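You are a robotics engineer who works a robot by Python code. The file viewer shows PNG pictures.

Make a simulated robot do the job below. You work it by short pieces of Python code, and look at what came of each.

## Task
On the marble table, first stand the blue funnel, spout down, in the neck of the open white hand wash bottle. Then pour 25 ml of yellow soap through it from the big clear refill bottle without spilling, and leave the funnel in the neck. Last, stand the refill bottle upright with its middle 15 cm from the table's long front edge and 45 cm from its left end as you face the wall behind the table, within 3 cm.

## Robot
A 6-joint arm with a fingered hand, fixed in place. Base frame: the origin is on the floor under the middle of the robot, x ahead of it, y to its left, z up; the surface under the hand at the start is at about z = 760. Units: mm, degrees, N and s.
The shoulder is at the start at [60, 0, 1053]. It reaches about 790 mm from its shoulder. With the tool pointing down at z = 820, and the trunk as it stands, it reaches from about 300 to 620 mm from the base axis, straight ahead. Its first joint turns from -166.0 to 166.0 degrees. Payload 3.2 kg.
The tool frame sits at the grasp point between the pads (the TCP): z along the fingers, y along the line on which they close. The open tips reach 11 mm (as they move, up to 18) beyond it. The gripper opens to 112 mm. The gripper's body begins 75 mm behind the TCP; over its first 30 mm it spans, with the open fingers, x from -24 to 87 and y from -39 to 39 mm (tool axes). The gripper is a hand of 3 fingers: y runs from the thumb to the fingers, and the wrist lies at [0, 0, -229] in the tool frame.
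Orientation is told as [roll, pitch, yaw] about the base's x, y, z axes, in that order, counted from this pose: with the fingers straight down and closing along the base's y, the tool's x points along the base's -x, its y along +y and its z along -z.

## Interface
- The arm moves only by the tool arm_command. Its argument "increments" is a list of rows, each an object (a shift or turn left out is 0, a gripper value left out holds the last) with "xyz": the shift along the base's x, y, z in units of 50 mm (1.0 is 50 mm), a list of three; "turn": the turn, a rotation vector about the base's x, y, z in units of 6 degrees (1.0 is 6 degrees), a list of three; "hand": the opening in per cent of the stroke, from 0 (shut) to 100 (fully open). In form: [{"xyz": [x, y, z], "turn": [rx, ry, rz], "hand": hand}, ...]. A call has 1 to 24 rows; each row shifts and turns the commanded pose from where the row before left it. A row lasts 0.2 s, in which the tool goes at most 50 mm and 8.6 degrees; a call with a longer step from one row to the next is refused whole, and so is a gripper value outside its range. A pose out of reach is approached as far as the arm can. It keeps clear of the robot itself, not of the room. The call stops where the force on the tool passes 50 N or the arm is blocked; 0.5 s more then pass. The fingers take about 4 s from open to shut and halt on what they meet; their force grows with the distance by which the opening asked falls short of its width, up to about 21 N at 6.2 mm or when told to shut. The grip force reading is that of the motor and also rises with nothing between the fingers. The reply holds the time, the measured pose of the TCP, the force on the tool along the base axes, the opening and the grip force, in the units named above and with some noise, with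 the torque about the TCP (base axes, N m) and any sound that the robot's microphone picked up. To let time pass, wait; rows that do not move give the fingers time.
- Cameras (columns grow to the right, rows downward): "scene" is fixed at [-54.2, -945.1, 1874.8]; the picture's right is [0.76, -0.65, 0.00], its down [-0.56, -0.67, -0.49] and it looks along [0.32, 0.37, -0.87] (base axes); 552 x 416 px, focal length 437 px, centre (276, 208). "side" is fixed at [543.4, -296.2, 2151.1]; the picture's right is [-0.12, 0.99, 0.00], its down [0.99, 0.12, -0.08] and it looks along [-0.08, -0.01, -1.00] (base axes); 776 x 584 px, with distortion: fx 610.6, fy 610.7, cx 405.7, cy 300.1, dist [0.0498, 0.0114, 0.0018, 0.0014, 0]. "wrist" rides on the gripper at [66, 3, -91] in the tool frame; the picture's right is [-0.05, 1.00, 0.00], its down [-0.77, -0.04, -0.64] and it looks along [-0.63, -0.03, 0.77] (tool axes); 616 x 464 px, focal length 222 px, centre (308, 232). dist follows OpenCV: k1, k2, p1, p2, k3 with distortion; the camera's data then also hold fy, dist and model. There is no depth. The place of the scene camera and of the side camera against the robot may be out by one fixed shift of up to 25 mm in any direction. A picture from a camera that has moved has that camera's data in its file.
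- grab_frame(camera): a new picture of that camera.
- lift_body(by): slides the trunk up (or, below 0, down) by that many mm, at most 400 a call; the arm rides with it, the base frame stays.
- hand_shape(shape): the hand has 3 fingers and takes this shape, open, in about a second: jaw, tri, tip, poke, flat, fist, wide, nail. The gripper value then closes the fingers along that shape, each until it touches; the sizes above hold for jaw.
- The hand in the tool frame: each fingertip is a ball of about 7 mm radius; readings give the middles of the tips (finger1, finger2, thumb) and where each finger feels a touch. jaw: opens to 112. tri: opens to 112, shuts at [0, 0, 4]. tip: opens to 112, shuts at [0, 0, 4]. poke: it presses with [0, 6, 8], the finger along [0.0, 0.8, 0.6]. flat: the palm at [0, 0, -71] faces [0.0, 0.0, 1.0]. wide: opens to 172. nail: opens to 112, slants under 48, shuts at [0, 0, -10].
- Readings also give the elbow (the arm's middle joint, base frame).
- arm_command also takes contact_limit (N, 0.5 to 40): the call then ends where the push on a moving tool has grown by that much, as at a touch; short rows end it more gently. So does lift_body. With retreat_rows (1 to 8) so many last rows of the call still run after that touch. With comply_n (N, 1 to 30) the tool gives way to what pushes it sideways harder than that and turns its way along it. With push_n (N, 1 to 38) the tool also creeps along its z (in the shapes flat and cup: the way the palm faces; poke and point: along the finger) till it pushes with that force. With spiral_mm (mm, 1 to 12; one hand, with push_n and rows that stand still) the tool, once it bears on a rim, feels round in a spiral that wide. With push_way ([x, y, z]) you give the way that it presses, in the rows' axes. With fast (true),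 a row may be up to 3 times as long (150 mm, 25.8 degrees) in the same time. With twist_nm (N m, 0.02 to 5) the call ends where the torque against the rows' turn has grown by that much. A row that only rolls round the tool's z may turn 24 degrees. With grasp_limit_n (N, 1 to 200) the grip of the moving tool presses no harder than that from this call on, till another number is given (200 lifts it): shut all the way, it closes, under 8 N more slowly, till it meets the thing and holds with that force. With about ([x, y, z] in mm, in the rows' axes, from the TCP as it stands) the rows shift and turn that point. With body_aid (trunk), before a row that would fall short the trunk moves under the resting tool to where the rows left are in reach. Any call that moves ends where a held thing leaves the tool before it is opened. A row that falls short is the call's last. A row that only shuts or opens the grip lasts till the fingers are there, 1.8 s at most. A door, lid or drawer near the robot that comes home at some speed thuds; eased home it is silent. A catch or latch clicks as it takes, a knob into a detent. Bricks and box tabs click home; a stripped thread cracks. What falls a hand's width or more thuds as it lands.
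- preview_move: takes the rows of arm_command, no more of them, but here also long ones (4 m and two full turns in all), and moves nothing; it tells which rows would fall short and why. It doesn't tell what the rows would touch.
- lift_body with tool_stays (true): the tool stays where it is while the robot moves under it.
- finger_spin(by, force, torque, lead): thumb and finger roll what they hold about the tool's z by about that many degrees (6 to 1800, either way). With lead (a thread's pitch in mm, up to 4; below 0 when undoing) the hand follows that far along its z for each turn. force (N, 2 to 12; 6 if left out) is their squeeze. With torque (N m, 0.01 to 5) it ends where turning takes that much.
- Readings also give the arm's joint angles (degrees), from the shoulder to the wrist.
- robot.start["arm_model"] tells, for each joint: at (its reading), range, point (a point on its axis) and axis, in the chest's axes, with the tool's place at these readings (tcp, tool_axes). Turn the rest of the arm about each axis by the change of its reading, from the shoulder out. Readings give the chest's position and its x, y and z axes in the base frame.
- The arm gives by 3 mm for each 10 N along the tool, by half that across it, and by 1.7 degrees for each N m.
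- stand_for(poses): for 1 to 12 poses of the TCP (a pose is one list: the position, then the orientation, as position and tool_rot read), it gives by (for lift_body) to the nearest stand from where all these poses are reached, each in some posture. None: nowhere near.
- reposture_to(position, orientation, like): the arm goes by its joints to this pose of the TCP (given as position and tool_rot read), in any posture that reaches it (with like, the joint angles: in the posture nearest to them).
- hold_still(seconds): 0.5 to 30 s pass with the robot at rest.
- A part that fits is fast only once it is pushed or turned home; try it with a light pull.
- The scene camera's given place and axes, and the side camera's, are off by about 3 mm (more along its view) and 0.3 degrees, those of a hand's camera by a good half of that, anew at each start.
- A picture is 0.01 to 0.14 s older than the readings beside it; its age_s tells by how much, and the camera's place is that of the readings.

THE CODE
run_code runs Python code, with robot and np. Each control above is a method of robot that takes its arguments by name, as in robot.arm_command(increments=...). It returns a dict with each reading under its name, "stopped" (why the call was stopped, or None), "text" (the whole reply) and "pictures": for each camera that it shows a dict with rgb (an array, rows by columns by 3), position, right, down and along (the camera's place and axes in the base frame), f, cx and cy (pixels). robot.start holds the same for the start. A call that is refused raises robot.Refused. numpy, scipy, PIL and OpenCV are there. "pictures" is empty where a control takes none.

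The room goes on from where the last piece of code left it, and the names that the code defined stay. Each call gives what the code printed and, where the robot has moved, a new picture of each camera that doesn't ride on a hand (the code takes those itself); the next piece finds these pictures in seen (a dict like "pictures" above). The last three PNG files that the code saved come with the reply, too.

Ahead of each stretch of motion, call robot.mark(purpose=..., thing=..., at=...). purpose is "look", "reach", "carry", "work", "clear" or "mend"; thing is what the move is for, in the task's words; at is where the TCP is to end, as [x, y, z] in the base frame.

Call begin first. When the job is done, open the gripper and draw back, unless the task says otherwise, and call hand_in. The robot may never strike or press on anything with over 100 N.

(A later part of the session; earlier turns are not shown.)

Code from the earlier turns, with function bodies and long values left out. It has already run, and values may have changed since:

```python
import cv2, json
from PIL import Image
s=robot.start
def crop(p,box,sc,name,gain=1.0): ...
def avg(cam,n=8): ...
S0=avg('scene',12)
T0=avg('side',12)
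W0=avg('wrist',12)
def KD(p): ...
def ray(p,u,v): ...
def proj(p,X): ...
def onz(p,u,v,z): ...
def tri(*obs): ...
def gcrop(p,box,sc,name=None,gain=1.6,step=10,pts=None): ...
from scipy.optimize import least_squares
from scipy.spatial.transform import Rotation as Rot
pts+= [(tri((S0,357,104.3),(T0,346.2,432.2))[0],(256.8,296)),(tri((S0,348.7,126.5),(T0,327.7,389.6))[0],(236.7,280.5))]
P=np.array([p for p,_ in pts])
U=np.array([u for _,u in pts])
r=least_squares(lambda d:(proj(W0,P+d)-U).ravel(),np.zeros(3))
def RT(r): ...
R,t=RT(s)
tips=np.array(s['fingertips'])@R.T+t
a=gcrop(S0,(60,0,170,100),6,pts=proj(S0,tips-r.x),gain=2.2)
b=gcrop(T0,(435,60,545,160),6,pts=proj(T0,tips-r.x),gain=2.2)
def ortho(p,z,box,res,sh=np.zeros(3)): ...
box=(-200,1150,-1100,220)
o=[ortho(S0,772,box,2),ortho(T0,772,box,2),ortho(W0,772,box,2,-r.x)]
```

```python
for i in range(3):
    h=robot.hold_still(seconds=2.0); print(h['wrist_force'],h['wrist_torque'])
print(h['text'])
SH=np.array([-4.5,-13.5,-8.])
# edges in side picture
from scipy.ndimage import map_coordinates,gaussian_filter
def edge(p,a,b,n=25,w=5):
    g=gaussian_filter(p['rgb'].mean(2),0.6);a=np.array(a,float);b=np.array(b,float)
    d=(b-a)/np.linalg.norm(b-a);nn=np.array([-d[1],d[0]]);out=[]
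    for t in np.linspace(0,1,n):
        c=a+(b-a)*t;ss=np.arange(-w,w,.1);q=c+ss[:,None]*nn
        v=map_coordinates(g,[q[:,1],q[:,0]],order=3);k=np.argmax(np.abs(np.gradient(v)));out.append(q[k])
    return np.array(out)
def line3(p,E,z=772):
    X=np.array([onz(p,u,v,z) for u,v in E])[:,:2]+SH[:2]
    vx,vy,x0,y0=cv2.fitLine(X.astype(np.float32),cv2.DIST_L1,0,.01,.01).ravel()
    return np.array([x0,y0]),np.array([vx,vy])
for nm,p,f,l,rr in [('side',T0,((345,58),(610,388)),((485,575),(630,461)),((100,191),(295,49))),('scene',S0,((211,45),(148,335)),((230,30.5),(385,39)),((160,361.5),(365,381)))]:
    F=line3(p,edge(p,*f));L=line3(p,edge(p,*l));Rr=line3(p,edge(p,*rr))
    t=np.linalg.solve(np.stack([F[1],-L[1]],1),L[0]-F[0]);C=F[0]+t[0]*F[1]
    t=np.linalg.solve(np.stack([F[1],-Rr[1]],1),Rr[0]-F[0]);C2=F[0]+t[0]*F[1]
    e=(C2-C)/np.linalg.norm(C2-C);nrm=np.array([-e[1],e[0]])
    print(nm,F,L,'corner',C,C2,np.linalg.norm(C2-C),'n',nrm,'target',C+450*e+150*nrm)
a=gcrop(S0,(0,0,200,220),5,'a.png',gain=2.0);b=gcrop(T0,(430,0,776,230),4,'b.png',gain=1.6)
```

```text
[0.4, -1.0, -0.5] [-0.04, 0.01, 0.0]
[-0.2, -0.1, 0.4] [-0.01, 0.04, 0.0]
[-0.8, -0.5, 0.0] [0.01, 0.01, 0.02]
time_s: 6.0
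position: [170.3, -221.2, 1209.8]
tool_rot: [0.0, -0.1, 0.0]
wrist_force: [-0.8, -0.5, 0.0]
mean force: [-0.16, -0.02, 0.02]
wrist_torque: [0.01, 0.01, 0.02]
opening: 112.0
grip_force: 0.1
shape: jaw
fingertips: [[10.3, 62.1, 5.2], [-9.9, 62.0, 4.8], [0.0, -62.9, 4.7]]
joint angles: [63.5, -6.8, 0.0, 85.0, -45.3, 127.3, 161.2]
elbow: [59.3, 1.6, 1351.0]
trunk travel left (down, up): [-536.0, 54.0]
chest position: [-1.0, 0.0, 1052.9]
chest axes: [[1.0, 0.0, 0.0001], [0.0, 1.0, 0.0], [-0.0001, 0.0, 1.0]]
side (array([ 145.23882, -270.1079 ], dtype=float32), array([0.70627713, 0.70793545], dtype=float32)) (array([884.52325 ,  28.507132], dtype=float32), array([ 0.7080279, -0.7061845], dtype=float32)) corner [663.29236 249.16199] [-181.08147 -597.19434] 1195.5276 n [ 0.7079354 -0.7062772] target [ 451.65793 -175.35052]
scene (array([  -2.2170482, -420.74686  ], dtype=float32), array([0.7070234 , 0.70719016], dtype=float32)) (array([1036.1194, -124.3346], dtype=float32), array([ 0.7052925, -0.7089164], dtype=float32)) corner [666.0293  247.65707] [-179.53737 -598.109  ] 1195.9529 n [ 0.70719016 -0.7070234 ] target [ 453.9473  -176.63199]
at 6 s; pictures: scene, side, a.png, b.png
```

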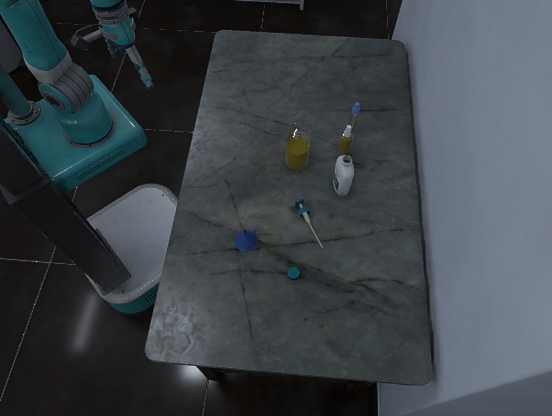

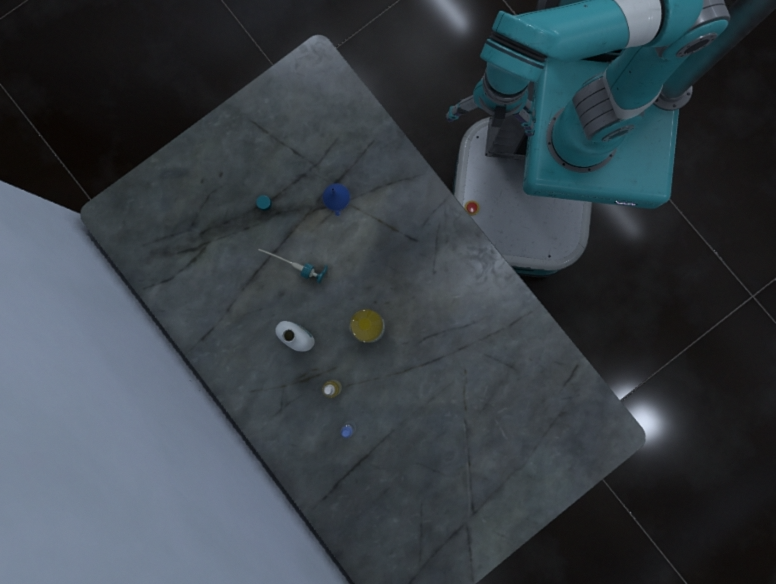

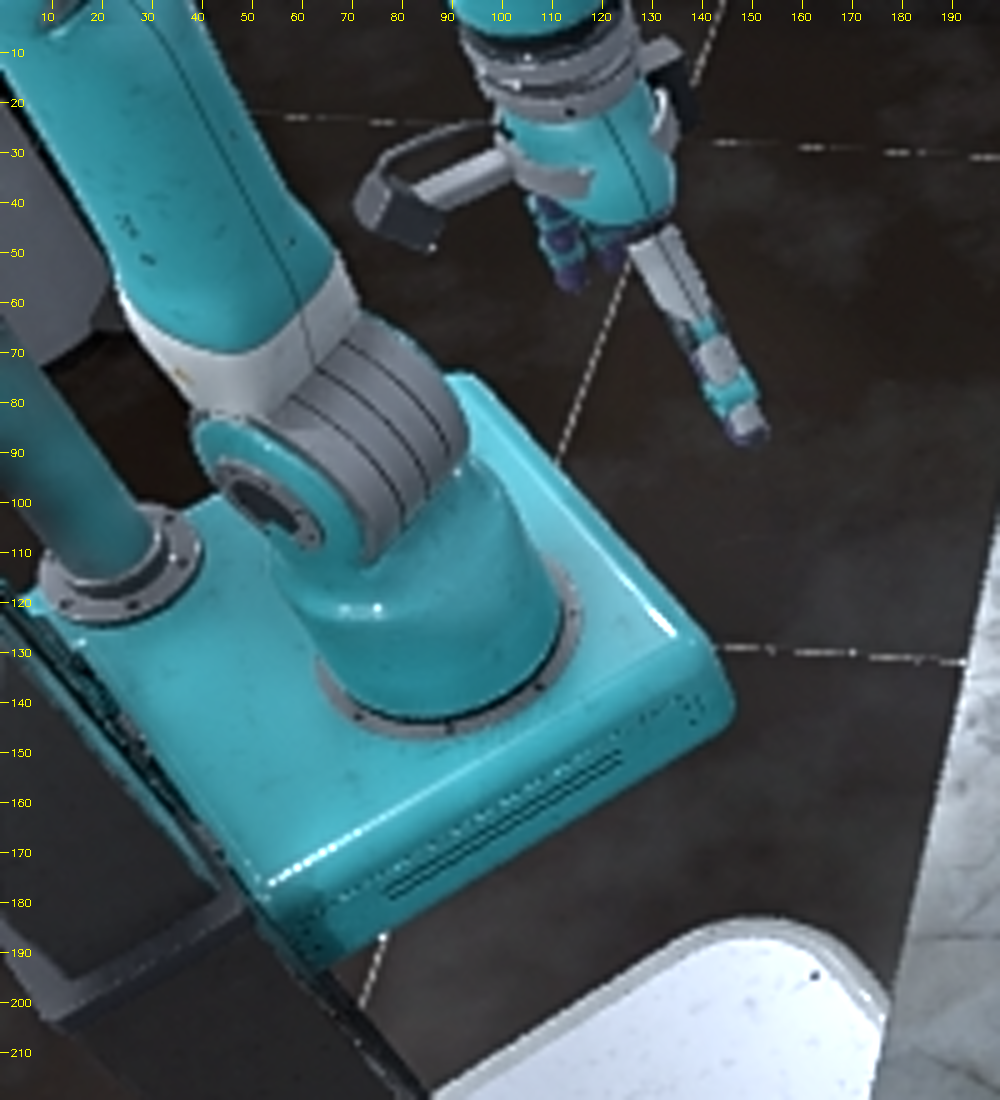

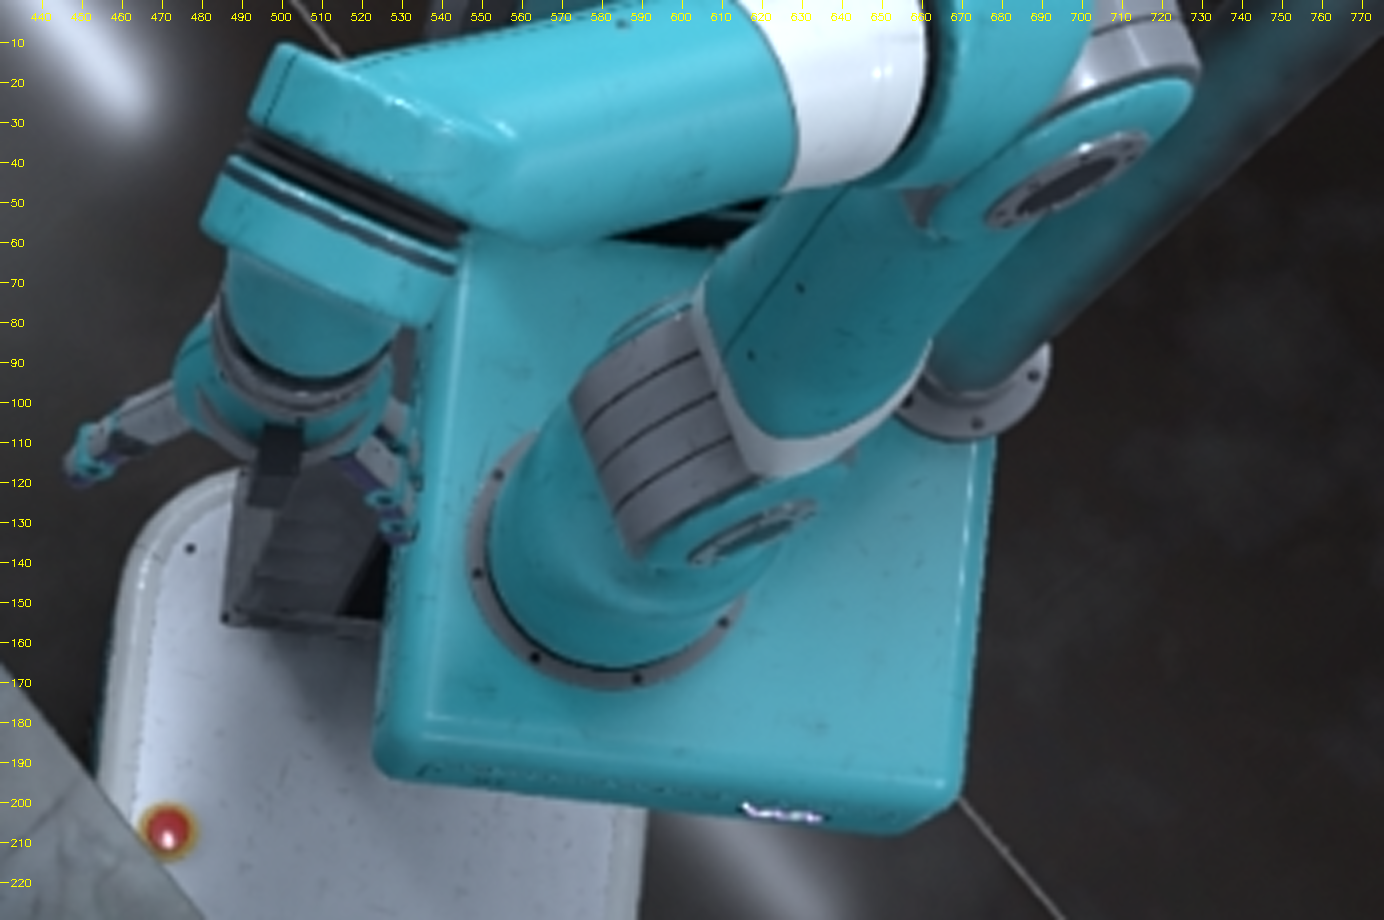

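```python
am=s['arm_model'];IDX=[0,1,3,4,5,6]
AT=np.array(am['at']);PT=np.array(am['point']);AX=np.array(am['axis']);RNG=np.array(am['range'])[IDX]
def fk(q,cz=1052.9,full=False):
    Rm=np.eye(3);t=np.zeros(3);P=[];A=[]
    for k,i in enumerate(IDX):
        P.append(Rm@PT[i]+t);A.append(Rm@AX[i])
        Ri=Rot.from_rotvec(AX[i]/np.linalg.norm(AX[i])*np.radians(q[k]-AT[i])).as_matrix()
        t=t+Rm@(PT[i]-Ri@PT[i]);Rm=Rm@Ri
    c=np.array([-1,0,cz])
    out=(Rm@np.array(am['tool_axes']).T,Rm@np.array(am['tcp'])+t+c)
    return out+(np.array(P)+c,np.array(A)) if full else out
def ik(Rt,pt,q0,cz=1052.9):
    def f(q):
        Rm,p=fk(q,cz);return np.r_[p-pt,200*Rot.from_matrix(Rm@Rt.T).as_rotvec()]
    r=least_squares(f,np.clip(q0,RNG[:,0]+.01,RNG[:,1]-.01),bounds=(RNG[:,0],RNG[:,1]));return r.x,np.linalg.norm(r.fun)
def allik(Rt,pt,cz=1052.9):
    out=[]
    for a in(-120,-40,40,120):
      for b in(-70,70):
        for c in(-120,0,120):
            q,e=ik(Rt,pt,[55,40,80,a,b,c],cz)
            if e<.5 and not any(np.abs(q-o).max()<2 for o in out): out.append(q)
    return out
def HR(psi,alpha,roll=0):
    ps,al=np.radians([psi,alpha])
    z=np.array([np.cos(ps)*np.cos(al),np.sin(ps)*np.cos(al),-np.sin(al)])
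    x=np.array([np.cos(ps)*np.sin(al),np.sin(ps)*np.sin(al),np.cos(al)])
    return np.stack([x,np.cross(z,x),z],1)@Rot.from_euler('z',roll,degrees=True).as_matrix()
def fixed(p):
    q=dict(p);q['position']=np.array(p['position'])+SH;return q
R,t=RT(s)
for nm,a,b in [('box low outer -y',(137.5,26),(492.5,125)),('box up outer -y',(136,11.5),(494,116)),('box up inner',(128,14),(496,105.5))]:
    X,e=tri((fixed(S0),*a),(fixed(T0),*b));print(nm,(R.T@(X-t)).round(0),e)
for nm,Rt,pt in [('pick-45',HR(-45,18),[208,-511,782]),('pick-60',HR(-60,18),[208,-511,782]),('pick-74',HR(-74,18),[208,-511,782]),('place-30',HR(-30,-18,180),[535,-553,910]),('place-20',HR(-20,-18,180),[535,-553,910]),('grasp',HR(-25,0),[495,-400,865]),('pour',HR(-20,0,85),[562,-478,960]),('set-60',HR(-60,0),[454,-175,865]),('set+10',HR(10,0),[454,-175,865])]:
    for q in allik(Rt,np.array(pt,float)):
        _,_,P,A=fk(q,full=True);print(nm,q.round(0),'wrist',P[4].round(0),'ax5',A[4].round(2))
```

```text
box low outer -y [-35.  -4. -84.] [0.1, 0.1]
box up outer -y [ -38.   -8. -118.] [2.1, 2.1]
box up inner [ -23.   -7. -118.] [1.3, 1.3]
pick-45 [ 91.  73. 100. -25. -80. 118.] wrist [  54. -357.  853.] ax5 [ 0.79  0.29 -0.54]
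pick-45 [  91.   73.  100.  110.   80. -107.] wrist [  54. -357.  853.] ax5 [-0.3  -0.86 -0.4 ]
pick-60 [ 83.  72. 108.   2. -86. 115.] wrist [  99. -323.  853.] ax5 [ 0.86  0.08 -0.5 ]
pick-60 [  83.   72.  108.  132.   86. -115.] wrist [  99. -323.  853.] ax5 [-0.5  -0.71 -0.5 ]
pick-74 [ 74.  71. 111.  26. -88. 116.] wrist [ 148. -302.  853.] ax5 [ 0.85 -0.13 -0.51]
pick-74 [  74.   71.  111.  154.   88. -116.] wrist [ 148. -302.  853.] ax5 [-0.65 -0.56 -0.51]
grasp [ 53.  72.  96.   0. -95. 124.] wrist [ 288. -303.  865.] ax5 [ 0.76  0.44 -0.49]
grasp [  53.   72.   96.  123.   95. -113.] wrist [ 288. -303.  865.] ax5 [ 0.12 -0.94 -0.33]
pour [  54.   69.   67.  -25.  -65. -139.] wrist [ 347. -400.  960.] ax5 [ 0.68  0.4  -0.62]
pour [ 54.  69.  67. 119.  65.   5.] wrist [ 347. -400.  960.] ax5 [ 0.18 -0.97  0.16]
set-60 [  -5.   69.  120. -153.  115. -120.] wrist [340.  23. 865.] ax5 [-0.4  -0.81 -0.43]
set-60 [  -5.   69.  120.  103. -115.  136.] wrist [340.  23. 865.] ax5 [ 0.77 -0.13 -0.62]
set+10 [  52.   69.  122.  -23. -117.  120.] wrist [ 229. -215.  865.] ax5 [ 0.36  0.83 -0.43]
set+10 [  52.   69.  122.   79.  117. -138.] wrist [ 229. -215.  865.] ax5 [ 0.59 -0.48 -0.65]
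at 6 s; pictures: none, as the robot has not moved
```

```python
def rpy(Rm): return Rot.from_matrix(Rm@np.diag([-1,1,-1.])).as_euler('xyz',degrees=True)
poses=[('pick',HR(-50,16),[208,-511,782]),('place',HR(-28,-16,180),[535,-553,910]),('placeup',HR(-28,-16,180),[535,-553,990]),('grasp',HR(-25,0),[495,-400,865]),('pour',HR(-20,0,85),[562,-478,960]),('set-60',HR(-60,0),[454,-175,865]),('set-20',HR(-20,0),[454,-175,865]),('set+20',HR(20,0),[454,-175,865])]
print(robot.stand_for(poses=[list(map(float,p))+list(map(float,rpy(Rm))) for _,Rm,p in poses[:5]])['text'])
for cz in (980,920):
  print(cz)
  for nm,Rt,pt in poses:
    for q in allik(Rt,np.array(pt,float),cz):
        if q[4]<0: continue
        _,_,P,A=fk(q,cz,full=True);print(' ',nm,q.round(0),'elbow',P[2].round(0),'wrist',P[4].round(0),'ax5',A[4].round(2))
print('trunk corner',onz(fixed(T0),524,192,885))
for nm,a,b in [('pump collar',(303.5,211),(307,270.5)),('pump head',(299.5,201.3),(320,277.5)),('nozzle',(290,208.5),(326,266))]:
    print(nm,tri((fixed(S0),*a),(fixed(T0),*b)))
```

```text
solution.py:74: UserWarning: Gimbal lock detected. Setting third angle to zero since it is not possible to uniquely determine all angles.
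by: None
980
  pick [  89.   60.  112.  117.   80. -107.] elbow [  65. -273. 1099.] wrist [  67. -343.  845.] ax5 [-0.37 -0.84 -0.39]
  place [ 58.  86.  39. 127.  69. 100.] elbow [ 217. -252.  969.] wrist [ 341. -450.  847.] ax5 [-0.01 -0.96  0.28]
  placeup [ 58.  72.  50. 127.  66. 103.] elbow [ 214. -248. 1038.] wrist [ 341. -450.  927.] ax5 [-0.02 -0.95  0.32]
  grasp [  53.   59.  104.  125.   89. -108.] elbow [ 222. -216. 1105.] wrist [ 288. -303.  865.] ax5 [ 0.11 -0.96 -0.27]
  pour [ 54.  59.  71. 118.  59.  13.] elbow [ 218. -220. 1103.] wrist [ 347. -400.  960.] ax5 [ 0.19 -0.95  0.26]
  set-60 [  -5.   54.  129. -151.  111. -124.] elbow [ 317.   21. 1127.] wrist [340.  23. 865.] ax5 [-0.37 -0.79 -0.48]
  set-20 [  28.   55.  145.  116.  142. -148.] elbow [ 289. -124. 1122.] wrist [239. -97. 865.] ax5 [ 0.31 -0.6  -0.74]
  set+20 [  55.   55.  122.   71.  108. -121.] elbow [ 210. -213. 1124.] wrist [ 239. -253.  865.] ax5 [ 0.72 -0.52 -0.45]
920
  pick [  89.   49.  117.  117.   74. -101.] elbow [  64. -245. 1090.] wrist [  67. -343.  845.] ax5 [-0.37 -0.88 -0.29]
  place [ 58.  75.  49. 127.  67. 101.] elbow [ 215. -250.  963.] wrist [ 341. -450.  847.] ax5 [-0.02 -0.95  0.3 ]
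  placeup [ 58.  65.  52. 126.  61. 108.] elbow [ 209. -239. 1014.] wrist [ 341. -450.  927.] ax5 [-0.03 -0.92  0.4 ]
  grasp [  53.   48.  108.  126.   82. -102.] elbow [ 206. -195. 1091.] wrist [ 288. -303.  865.] ax5 [ 0.1  -0.98 -0.18]
  pour [ 54.  52.  70. 114.  54.  22.] elbow [ 208. -207. 1074.] wrist [ 347. -400.  960.] ax5 [ 0.21 -0.9   0.39]
  set-60 [  -5.   41.  133. -149.  106. -129.] elbow [ 278.   18. 1121.] wrist [340.  23. 865.] ax5 [-0.33 -0.77 -0.55]
  set+20 [  55.   43.  126.   72.  105. -112.] elbow [ 190. -184. 1114.] wrist [ 239. -253.  865.] ax5 [ 0.74 -0.58 -0.33]
trunk corner [ 180.47658513 -103.88794927  885.        ]
pump collar (array([ 387.3, -551.7,  780.3]), [0.4, 0.4])
pump head (array([ 399.6, -520.7,  780.7]), [0.5, 0.5])
nozzle (array([ 370.1, -513.5,  762.5]), [0.7, 0.7])
at 6 s; pictures: scene, side
```

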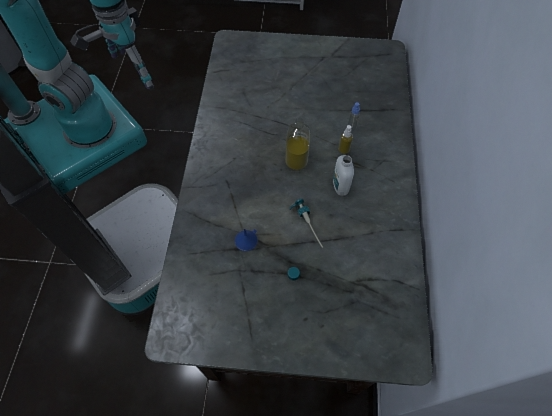

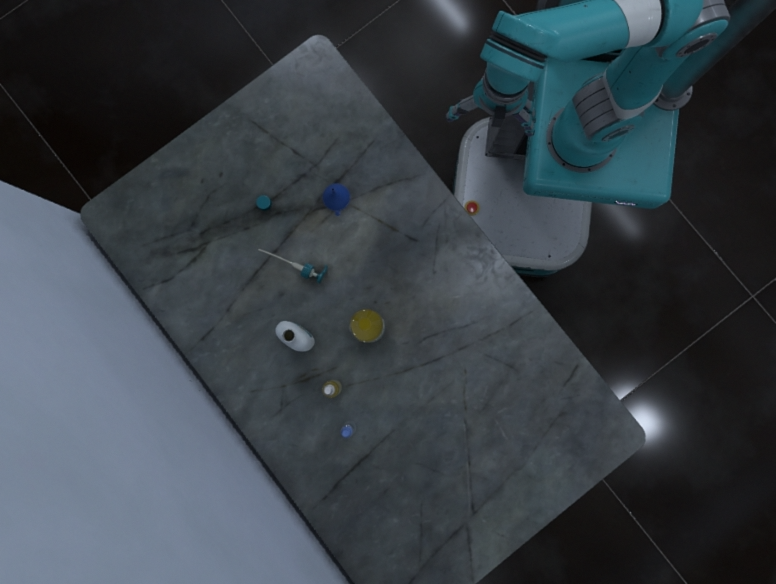

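```python
import warnings; warnings.filterwarnings('ignore')
for nm,Rm,p in poses:
    print(nm,rpy(Rm).round(1),robot.stand_for(poses=[list(map(float,p))+list(map(float,rpy(Rm)))])['text'])
def path(R0,p0,R1,p1,mm=35,deg=7,n=None,ease=True):
    p0=np.array(p0,float);p1=np.array(p1,float)
    rv=Rot.from_matrix(R1@R0.T).as_rotvec()
    if n is None: n=int(np.ceil(max(np.linalg.norm(p1-p0)/mm,np.degrees(np.linalg.norm(rv))/deg,1)))+(1 if ease else 0)
    w=np.ones(n)
    if ease and n>2: w[0]=w[-1]=.5
    ts=np.cumsum(w)/w.sum()
    return [(Rot.from_rotvec(rv*t).as_matrix()@R0,p0+(p1-p0)*t) for t in ts]
def torows(R0,p0,P,hand=None):
    rows=[]
    for i,(Rm,p) in enumerate(P):
        r={'xyz':((np.array(p)-p0)/50).tolist(),'turn':(np.degrees(Rot.from_matrix(Rm@R0.T).as_rotvec())/6).tolist()}
        if hand is not None: r['hand']=float(hand[i] if hasattr(hand,'__len__') else hand)
        rows.append(r);R0,p0=Rm,np.array(p,float)
    return rows
def track(P,q,cz,every=3):
    for i,(Rm,p) in enumerate(P):
        q2,e=ik(Rm,p,q,cz);_,_,PP,A=fk(q2,cz,True)
        if i%every==0 or i==len(P)-1 or e>1: print(i,q2.round(0),'dq',np.abs(q2-q).max().round(0),'e',round(e,1),'tcp',np.round(p),'wr',PP[4].round(0))
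        q=q2
    return q
R,t=RT(s)
Rp=HR(-50,22);pre=np.array([208,-511,782.])-Rp[:,2]*55+[0,0,35]
P=path(R,t-[0,0,100],Rp,pre);print(len(P),pre)
track(P,AT[IDX],953,2)
print(robot.preview_move(increments=torows(R,t-[0,0,100],P))['text'])
```

```text
pick [ -0.  74. 130.] by: 0.0
place [-180.  -74.  152.] by: -200.0
placeup [-180.  -74.  152.] by: -100.0
grasp [-155.   90.    0.] by: 0.0
pour [-90.   5.  70.] by: -100.0
set-60 [-120.   90.    0.] by: 0.0
set-20 [-160.   90.    0.] by: 0.0
set+20 [160.  90.   0.] by: 0.0
21 [ 175.22097385 -471.93547783  837.60336264]
0 [ 63.  -7.  87. -44. 123. 162.] dq 4.0 e 0.0 tcp [ 171. -227. 1103.] wr [ 173. -220. 1332.]
2 [ 60.  -9.  95. -41. 105. 163.] dq 9.0 e 0.0 tcp [ 171. -253. 1076.] wr [ 183. -214. 1301.]
4 [ 58. -10. 104. -38.  87. 164.] dq 9.0 e 0.0 tcp [ 171. -278. 1049.] wr [ 187. -207. 1265.]
6 [ 58. -12. 114. -38.  68. 164.] dq 10.0 e 0.0 tcp [ 172. -303. 1021.] wr [ 183. -201. 1226.]
8 [ 60. -11. 123. -38.  47. 164.] dq 10.0 e 0.0 tcp [ 172. -328.  994.] wr [ 173. -199. 1183.]
10 [ 64.  -9. 132. -44.  25. 169.] dq 11.0 e 0.0 tcp [ 173. -353.  967.] wr [ 158. -202. 1138.]
11 [ 68.  -7. 135. -49.  14. 172.] dq 11.0 e 3.7 tcp [ 173. -365.  953.] wr [ 145. -208. 1118.]
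12 [ 72.  -4. 136. -52.   4. 172.] dq 11.0 e 10.6 tcp [ 173. -378.  940.] wr [ 130. -219. 1102.]
14 [ 77.   5. 141.  -6. -25. 126.] dq 15.0 e 0.0 tcp [ 174. -403.  912.] wr [ 113. -227. 1044.]
16 [ 84.  17. 140. -16. -46. 128.] dq 10.0 e 0.0 tcp [ 174. -428.  885.] wr [  86. -250.  998.]
18 [ 90.  29. 134. -24. -60. 124.] dq 6.0 e 0.0 tcp [ 175. -453.  858.] wr [  59. -281.  954.]
20 [ 94.  38. 127. -31. -67. 121.] dq 3.0 e 0.0 tcp [ 175. -472.  838.] wr [  39. -309.  923.]
would fall short: row 12, 13, 14, 15, 16, 17, 18 (row 12: joint 6 at its end (1 is at the shoulder); short by 8.0 mm and 3.0 degrees; another posture of the arm reaches the last pose; with body_aid the robot looks for a place from which the rows are in reach)
fingertips at the last pose, as now bent (base frame): [[132.0, -518.0, 945.0], [128.0, -512.0, 926.0], [225.0, -434.0, 936.0]]
at 6 s; pictures: scene, side
```

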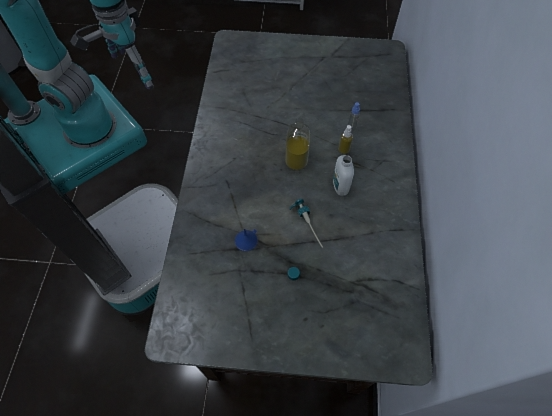

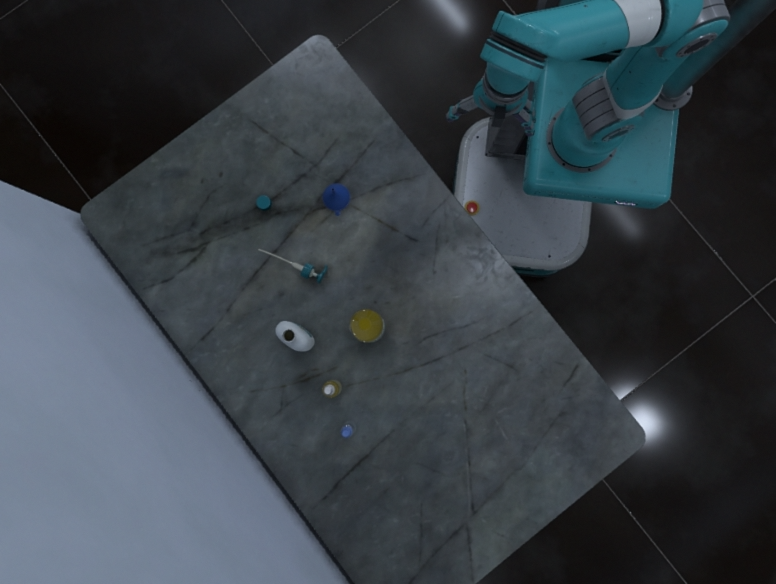

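```python
cz=903
qg,e=ik(Rp,pre,[89,49,117,117,74,-101],cz);print(qg,e)
q0=AT[IDX]
def jpath(q0,qg,cz,n,dip=0):
    w=np.ones(n);w[0]=w[-1]=.5;ts=np.cumsum(w)/w.sum();P=[]
    for tt in ts:
        q=q0+(qg-q0)*tt
        if dip:
            sm=tt*tt*(3-2*tt);q[3]=q0[3]+(qg[3]-q0[3])*sm;q[5]=q0[5]+(qg[5]-q0[5])*sm
            q[4]-=dip*np.sin(np.pi*tt)
        Rm,p=fk(q,cz);P.append((Rot.from_matrix(Rm).as_matrix(),p))
    return P
for dip in(40,55,65):
    P=jpath(q0,qg,cz,24,dip);rows=torows(R,t-[0,0,150],P)
    print(dip,[round(np.linalg.norm(r['turn'])*6,1) for r in rows],[round(np.linalg.norm(r['xyz'])*50) for r in rows])
P=jpath(q0,qg,cz,24,55);rows=torows(R,t-[0,0,150],P)
track(P,q0,cz,2)
print(robot.preview_move(increments=rows)['text'])
```

```text
[ 93.75187492  28.49540697 126.95322173 108.99560369  60.52775834
 -84.79838711] 3.7917053960165384e-13
40 [np.float64(3.1), np.float64(7.0), np.float64(8.6), np.float64(10.2), np.float64(11.4), np.float64(12.1), np.float64(12.4), np.float64(12.3), np.float64(11.9), np.float64(11.2), np.float64(10.5), np.float64(9.6), np.float64(8.8), np.float64(7.9), np.float64(7.1), np.float64(6.4), np.float64(5.6), np.float64(4.9), np.float64(4.1), np.float64(3.4), np.float64(2.6), np.float64(2.2), np.float64(2.6), np.float64(1.8)] [18, 31, 27, 25, 24, 24, 23, 22, 20, 18, 16, 14, 13, 12, 13, 13, 14, 15, 16, 17, 17, 17, 16, 8]
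55 [np.float64(4.1), np.float64(8.8), np.float64(10.1), np.float64(11.3), np.float64(12.1), np.float64(12.4), np.float64(12.3), np.float64(11.8), np.float64(11.0), np.float64(10.0), np.float64(9.0), np.float64(8.0), np.float64(7.0), np.float64(6.1), np.float64(5.2), np.float64(4.4), np.float64(3.7), np.float64(3.2), np.float64(2.8), np.float64(2.7), np.float64(2.8), np.float64(3.2), np.float64(3.9), np.float64(2.4)] [21, 37, 32, 29, 27, 26, 24, 22, 19, 16, 14, 13, 12, 12, 12, 12, 11, 10, 10, 10, 10, 10, 10, 5]
65 [np.float64(4.8), np.float64(10.1), np.float64(11.2), np.float64(12.2), np.float64(12.7), np.float64(12.8), np.float64(12.3), np.float64(11.6), np.float64(10.6), np.float64(9.5), np.float64(8.3), np.float64(7.3), np.float64(6.3), np.float64(5.3), np.float64(4.4), np.float64(3.6), np.float64(3.0), np.float64(2.6), np.float64(2.6), np.float64(3.0), np.float64(3.5), np.float64(4.2), np.float64(5.1), np.float64(3.0)] [23, 41, 36, 32, 30, 27, 25, 22, 18, 16, 14, 14, 15, 16, 16, 15, 13, 10, 8, 6, 5, 5, 5, 3]
0 [ 64.  -6.  86. -45. 122. 161.] dq 5.0 e 0.0 tcp [ 162. -239. 1052.] wr [ 170. -228. 1280.]
2 [ 67.  -3.  90. -40. 102. 153.] dq 10.0 e 0.0 tcp [ 151. -301. 1027.] wr [ 168. -255. 1250.]
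4 [ 69.   0.  93. -30.  83. 137.] dq 9.0 e 0.0 tcp [ 166. -349. 1000.] wr [ 164. -278. 1218.]
6 [ 72.   3.  97. -15.  66. 113.] dq 12.0 e 0.0 tcp [ 193. -383.  976.] wr [ 156. -298. 1185.]
8 [ 75.   6. 100.   2.  52.  85.] dq 15.0 e 0.0 tcp [ 218. -409.  956.] wr [ 145. -314. 1151.]
10 [ 77.   9. 104.  22.  42.  54.] dq 16.0 e 0.0 tcp [ 232. -430.  939.] wr [ 133. -326. 1117.]
12 [ 80.  12. 108.  42.  37.  22.] dq 16.0 e 0.0 tcp [ 233. -447.  920.] wr [ 118. -334. 1083.]
14 [ 83.  15. 111.  61.  35.  -9.] dq 15.0 e 0.0 tcp [ 227. -458.  900.] wr [ 103. -338. 1049.]
16 [ 85.  19. 115.  79.  37. -37.] dq 14.0 e 0.0 tcp [ 219. -465.  880.] wr [  87. -337. 1017.]
18 [ 88.  22. 119.  94.  42. -60.] dq 11.0 e 0.0 tcp [ 208. -472.  865.] wr [  72. -333.  986.]
20 [ 90.  25. 122. 104.  49. -77.] dq 7.0 e 0.0 tcp [ 193. -476.  853.] wr [  57. -325.  957.]
22 [ 93.  28. 126. 109.  58. -84.] dq 5.0 e 0.0 tcp [ 178. -474.  841.] wr [  42. -313.  930.]
23 [ 94.  28. 127. 109.  61. -85.] dq 2.0 e 0.0 tcp [ 175. -472.  838.] wr [  39. -310.  923.]
every row is in reach
fingertips at the last pose, as now bent (base frame): [[133.0, -518.0, 995.0], [128.0, -513.0, 976.0], [226.0, -434.0, 986.0]]
at 6 s; pictures: scene, side
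```

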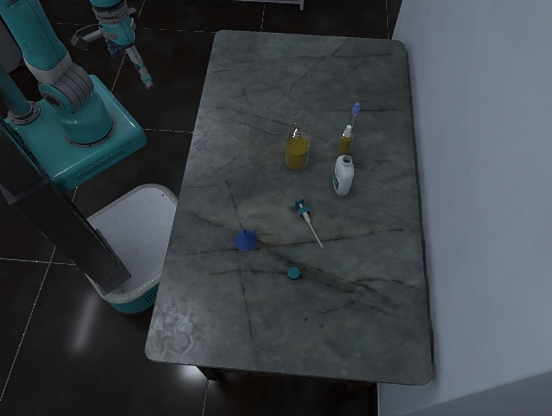

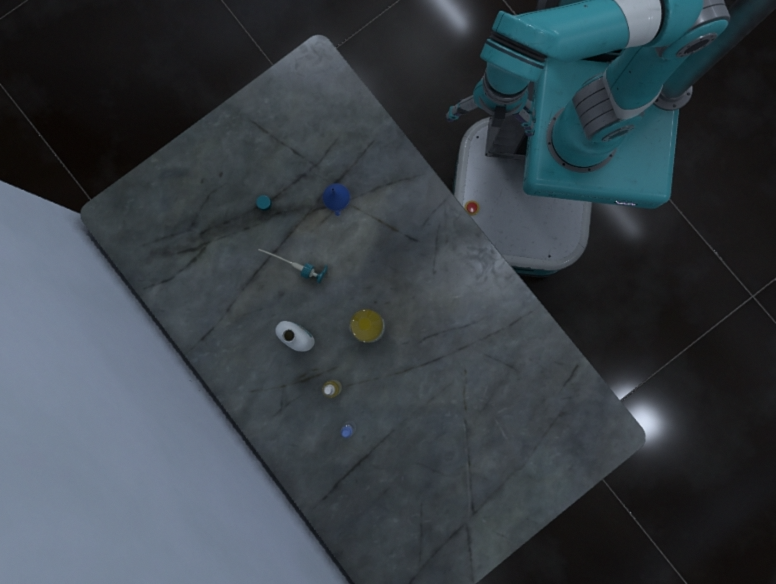

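```python
def resample(R0,p0,P,mm=35,deg=8,ease=True):
    Q=[(R0,np.array(p0,float))]+[(a,np.array(b,float)) for a,b in P]
    c=[0]
    for (Ra,pa),(Rb,pb) in zip(Q[:-1],Q[1:]):
        c.append(c[-1]+max(np.linalg.norm(pb-pa)/mm,np.degrees(Rot.from_matrix(Rb@Ra.T).magnitude())/deg,1e-9))
    c=np.array(c);n=int(np.ceil(c[-1]))+(1 if ease else 0)
    w=np.ones(n)
    if ease and n>2:w[0]=w[-1]=.5
    out=[]
    for x in np.cumsum(w)/w.sum()*c[-1]:
        i=min(np.searchsorted(c,x-1e-9),len(c)-1);i=max(i,1);f=(x-c[i-1])/(c[i]-c[i-1])
        (Ra,pa),(Rb,pb)=Q[i-1],Q[i]
        out.append((Rot.from_rotvec(Rot.from_matrix(Rb@Ra.T).as_rotvec()*f).as_matrix()@Ra,pa+(pb-pa)*f))
    return out
robot.mark(purpose='reach',thing='blue funnel',at=[208,-511,782])
r=robot.lift_body(by=-150);print(r['text'])
R,t=RT(r);cz=r['chest position'][2];q0=np.array(r['joint angles'])[IDX]
qg,e=ik(Rp,pre,qg,cz)
P=resample(R,t,jpath(q0,qg,cz,60,55)[1:],deg=8.2);print(len(P))
rows=torows(R,t,P,hand=65)
pv=robot.preview_move(increments=rows)['text'];print(pv)
if pv.startswith('every'):
    r=robot.arm_command(increments=rows);print(r['text']);CR,Cp=P[-1]
    W1=avg('wrist',6);gcrop(W1,(0,0,616,464),2,'a.png',1.7,20)
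```

```text
time_s: 8.3
position: [169.1, -221.5, 1060.8]
tool_rot: [-0.1, -0.1, 0.0]
wrist_force: [-0.8, -0.5, 0.1]
wrist_torque: [-0.01, 0.01, -0.01]
opening: 112.0
grip_force: 0.1
shape: jaw
fingertips: [[10.3, 62.1, 5.2], [-9.9, 62.0, 4.8], [0.0, -62.9, 4.7]]
joint angles: [63.5, -6.9, 0.0, 85.0, -45.3, 127.3, 161.2]
elbow: [59.5, 2.2, 1201.2]
trunk travel left (down, up): [-386.0, 204.0]
chest position: [-0.6, -0.9, 903.7]
chest axes: [[1.0, 0.0, 0.0001], [0.0, 1.0, -0.0001], [-0.0001, 0.0001, 1.0]]
22
every row is in reach
fingertips at the last pose, as now bent (base frame): [[134.0, -518.0, 843.0], [129.0, -512.0, 825.0], [227.0, -434.0, 834.0]]
time_s: 13.2
position: [175.2, -470.6, 835.1]
tool_rot: [0.3, 67.8, 130.1]
wrist_force: [0.2, 0.0, -0.4]
wrist_torque: [0.0, 0.01, 0.01]
opening: 71.7
grip_force: 0.0
shape: jaw
fingertips: [[9.6, 43.5, 5.4], [-10.1, 43.3, 4.6], [0.2, -44.6, 3.6]]
joint angles: [93.7, 28.9, 0.0, 127.3, 109.5, 60.7, -85.7]
elbow: [49.9, -173.6, 1144.5]
joints allow a turn about the tool's z of: [250.0, -80.0]
trunk travel left (down, up): [-386.0, 204.0]
chest position: [-0.6, -1.0, 903.7]
chest axes: [[1.0, 0.0, 0.0001], [0.0, 1.0, 0.0], [-0.0001, 0.0, 1.0]]
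at 13 s; pictures: scene, side, a.png
```

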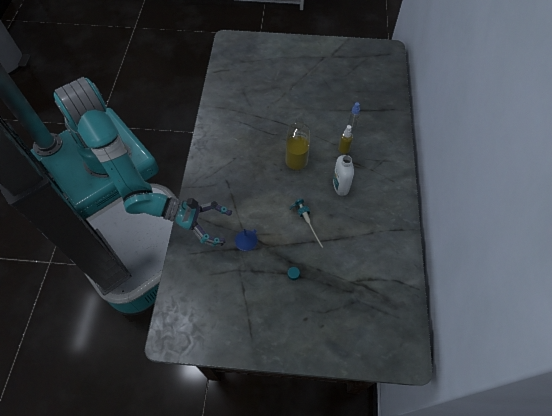

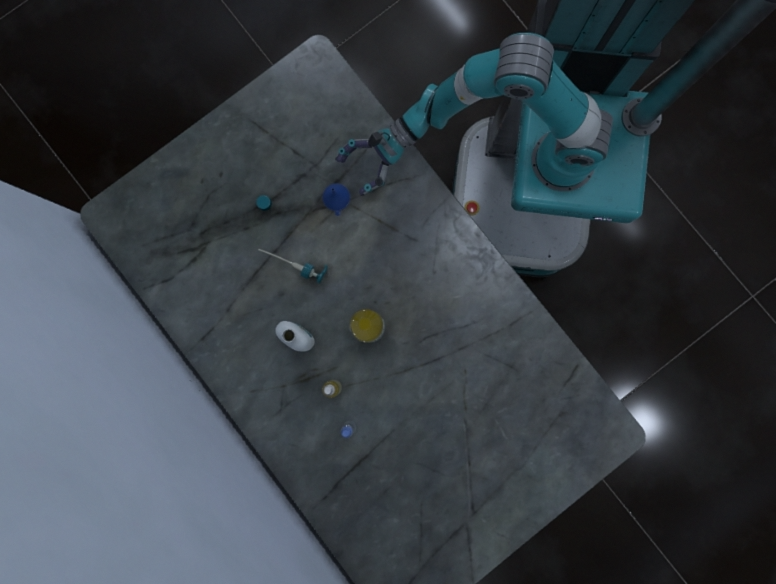

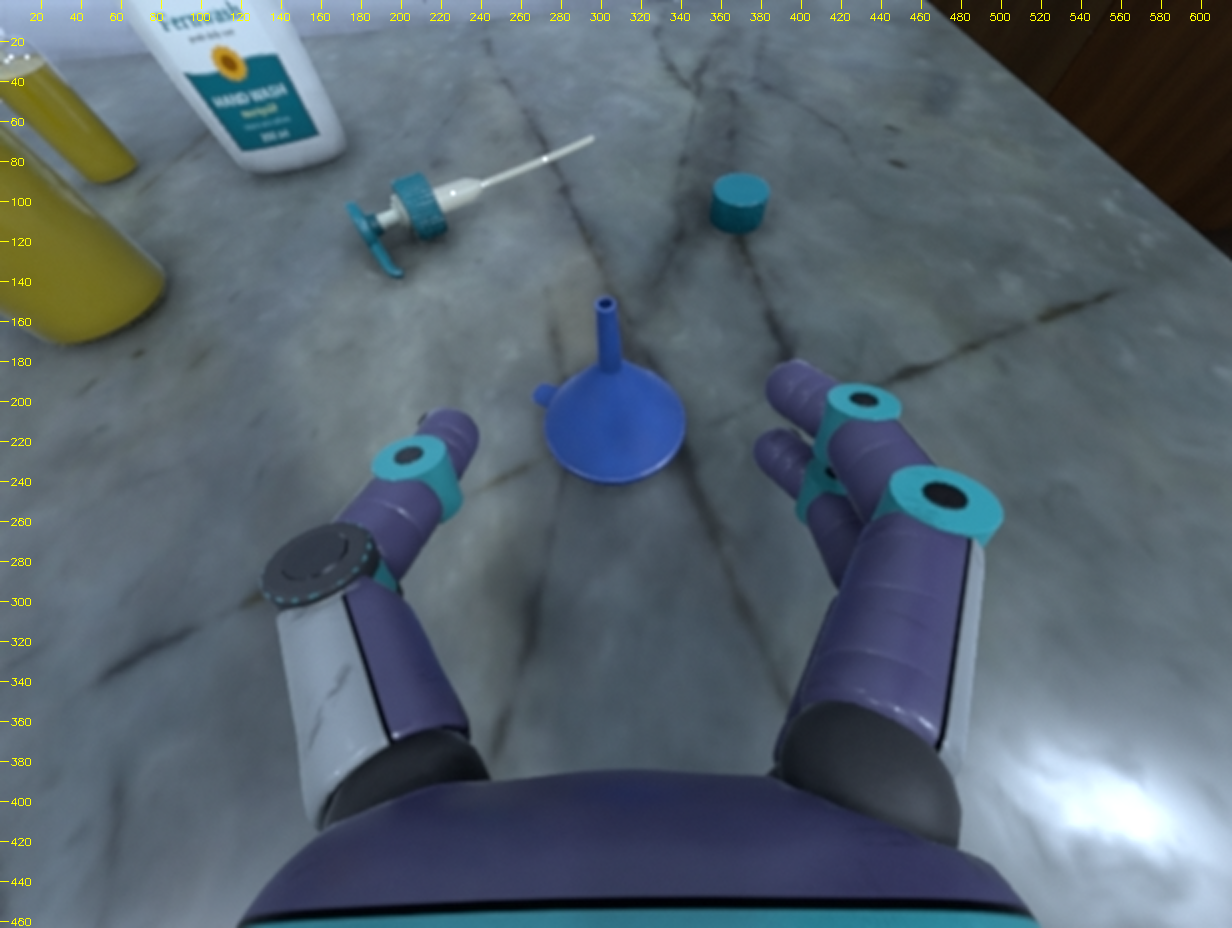

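```python
gcrop(W1,(255,135,355,250),9,'a.png',2.0)
print(tri((W0,161.8,127.7),(W1,302.5,151.3)))
print(tri((W0,187.4,136.3),(W1,272,197.3)))
print(tri((W0,112,141.2),(W1,370,94.6)))
print(tri((W0,138.6,184.7),(W1,296.5,68.7)))
print(tri((fixed(S0),244,229),(fixed(T0),332.3,189),(W1,302.5,151.3)))
print(tri((fixed(S0),254.3,230.6),(fixed(T0),337,212.8),(W1,272,197.3)))
box=(100,400,-700,-380)
o=[ortho(W1,762,box,.7),ortho(fixed(T0),762,box,.7),ortho(W0,762,box,.7)]
Image.fromarray(np.clip(np.hstack(o)*2,0,255).astype(np.uint8)).save('b.png')
print({k:v for k,v in W1.items() if k!='rgb'})
R,t=RT(r);print(R.T@(W1['position']-t),R.T@W1['along'])
```

```text
(array([ 208.3, -509.8,  833.6]), [1.4, 1.4])
(array([ 242.9, -500.6,  769.3]), [1.1, 1.1])
(array([ 244.8, -671.6,  778.6]), [2.0, 2.0])
(array([ 354.1, -669.6,  777.4]), [2.0, 2.0])
(array([ 209.3, -510.3,  832.3]), [0.5, 1.1, 0.9])
(array([ 245.9, -503. ,  764. ]), [0.8, 1.2, 1.2])
{'position': array([ 134.6, -428.4,  929.9]), 'right': array([-0.7782, -0.6267, -0.0417]), 'down': array([-0.5371,  0.6984, -0.4731]), 'along': array([ 0.3255, -0.3458, -0.88  ]), 'f': 221.6, 'cx': 308.0, 'cy': 232.0, 'age_s': 0.021}
[ 65.6948777    4.34455095 -89.89743   ] [-0.63560457 -0.03028327  0.77137387]
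at 13 s; pictures: a.png, b.png
```

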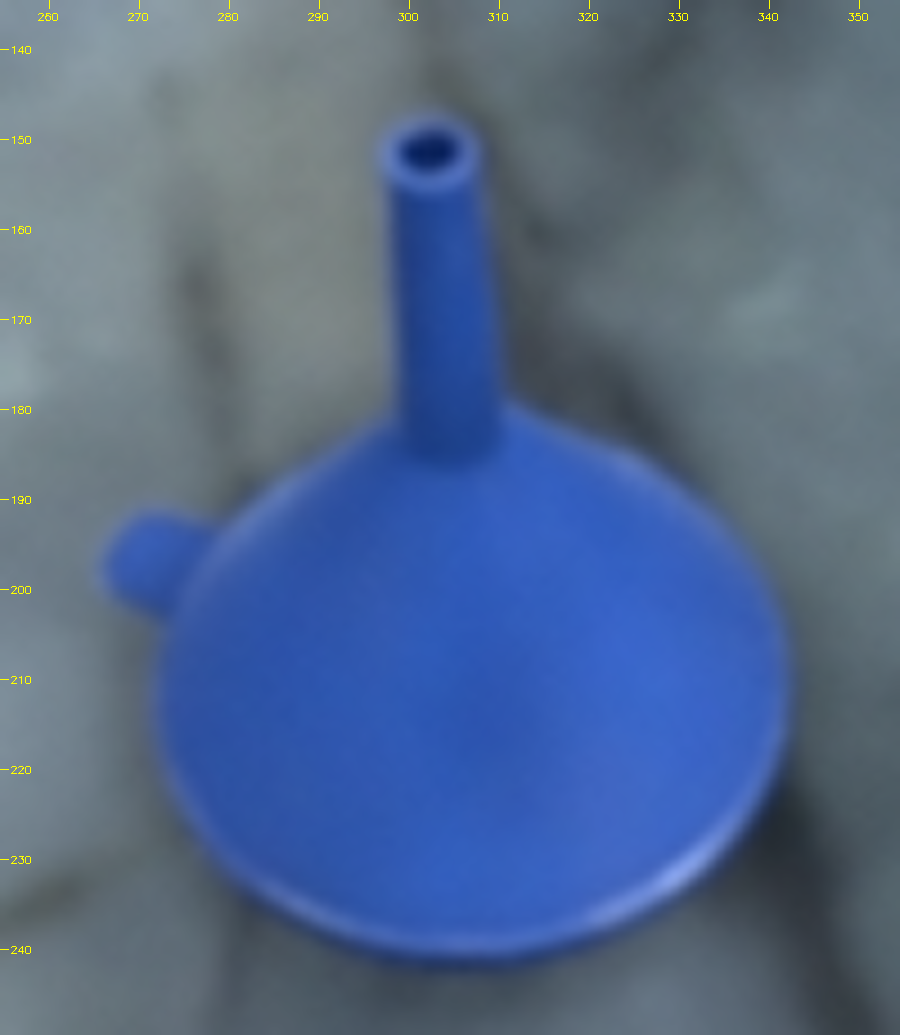

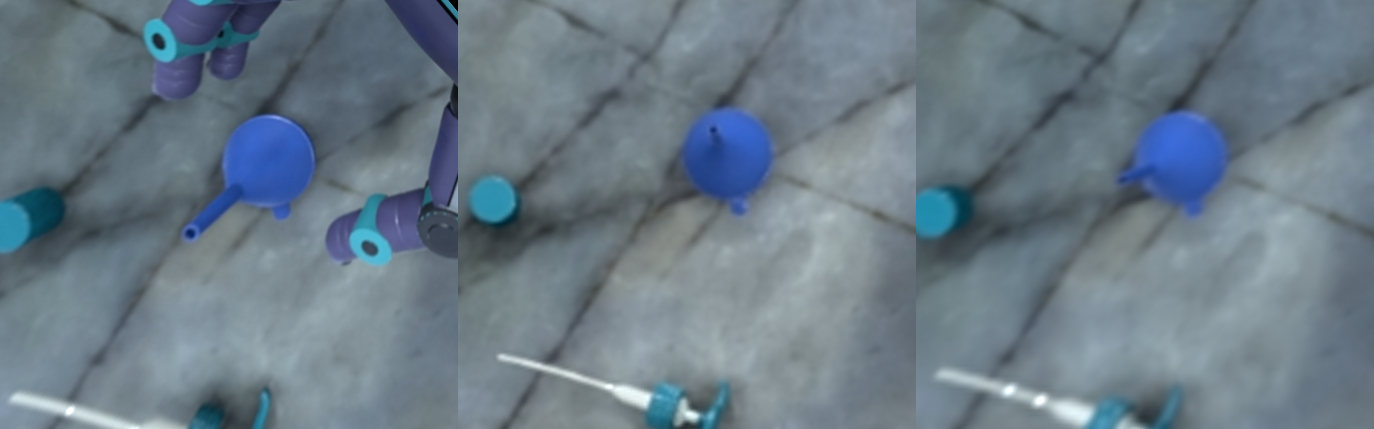

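```python
rim=[(271.3,212),(272.8,221),(278,230),(288,237.5),(306,242.2),(322,239.3),(334,231),(341,219),(342.5,210),(340.5,200)]
for z in(760,762,764,766):
    X=np.array([onz(W1,u,v,z) for u,v in rim])[:,:2]
    f=least_squares(lambda c:np.linalg.norm(X-c[:2],axis=1)-c[2],[208,-511,30]).x
    def hz(u,v):
        o,d=ray(W1,u,v);k=(f[:2]-o[:2])@d[:2]/(d[:2]@d[:2]);return (o+k*d).round(1),round(k,1)
    print(z,f.round(1),'tip',hz(302.5,151.3),'root',hz(304.7,182))
S1=avg('scene',8);T1=avg('side',8)
tips=np.array(r['fingertips'])@R.T+t
a=gcrop(S1,(130,170,270,270),6,pts=proj(fixed(S1),tips),gain=2);b=gcrop(T1,(315,70,465,220),6,pts=proj(fixed(T1),tips),gain=2)
Image.fromarray(a).save('a.png');Image.fromarray(b).save('b.png')
gcrop(W1,(160,160,480,300),4,'c.png',2.0,pts=proj(W1,tips))
```

```text
760 [ 212.8 -512.6   32.8] tip (array([ 212.6, -512.8,  827.9]), np.float64(153.6)) root (array([ 212.7, -512.6,  798.2]), np.float64(174.8))
762 [ 211.9 -511.6   32.4] tip (array([ 211.7, -511.8,  829.1]), np.float64(151.8)) root (array([ 211.8, -511.6,  799.7]), np.float64(172.7))
764 [ 211.  -510.6   32. ] tip (array([ 210.7, -510.8,  830.3]), np.float64(150.0)) root (array([ 210.9, -510.6,  801.3]), np.float64(170.7))
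766 [ 210.  -509.6   31.6] tip (array([ 209.8, -509.8,  831.5]), np.float64(148.2)) root (array([ 210. , -509.7,  802.8]), np.float64(168.6))
at 13 s; pictures: a.png, b.png, c.png
```

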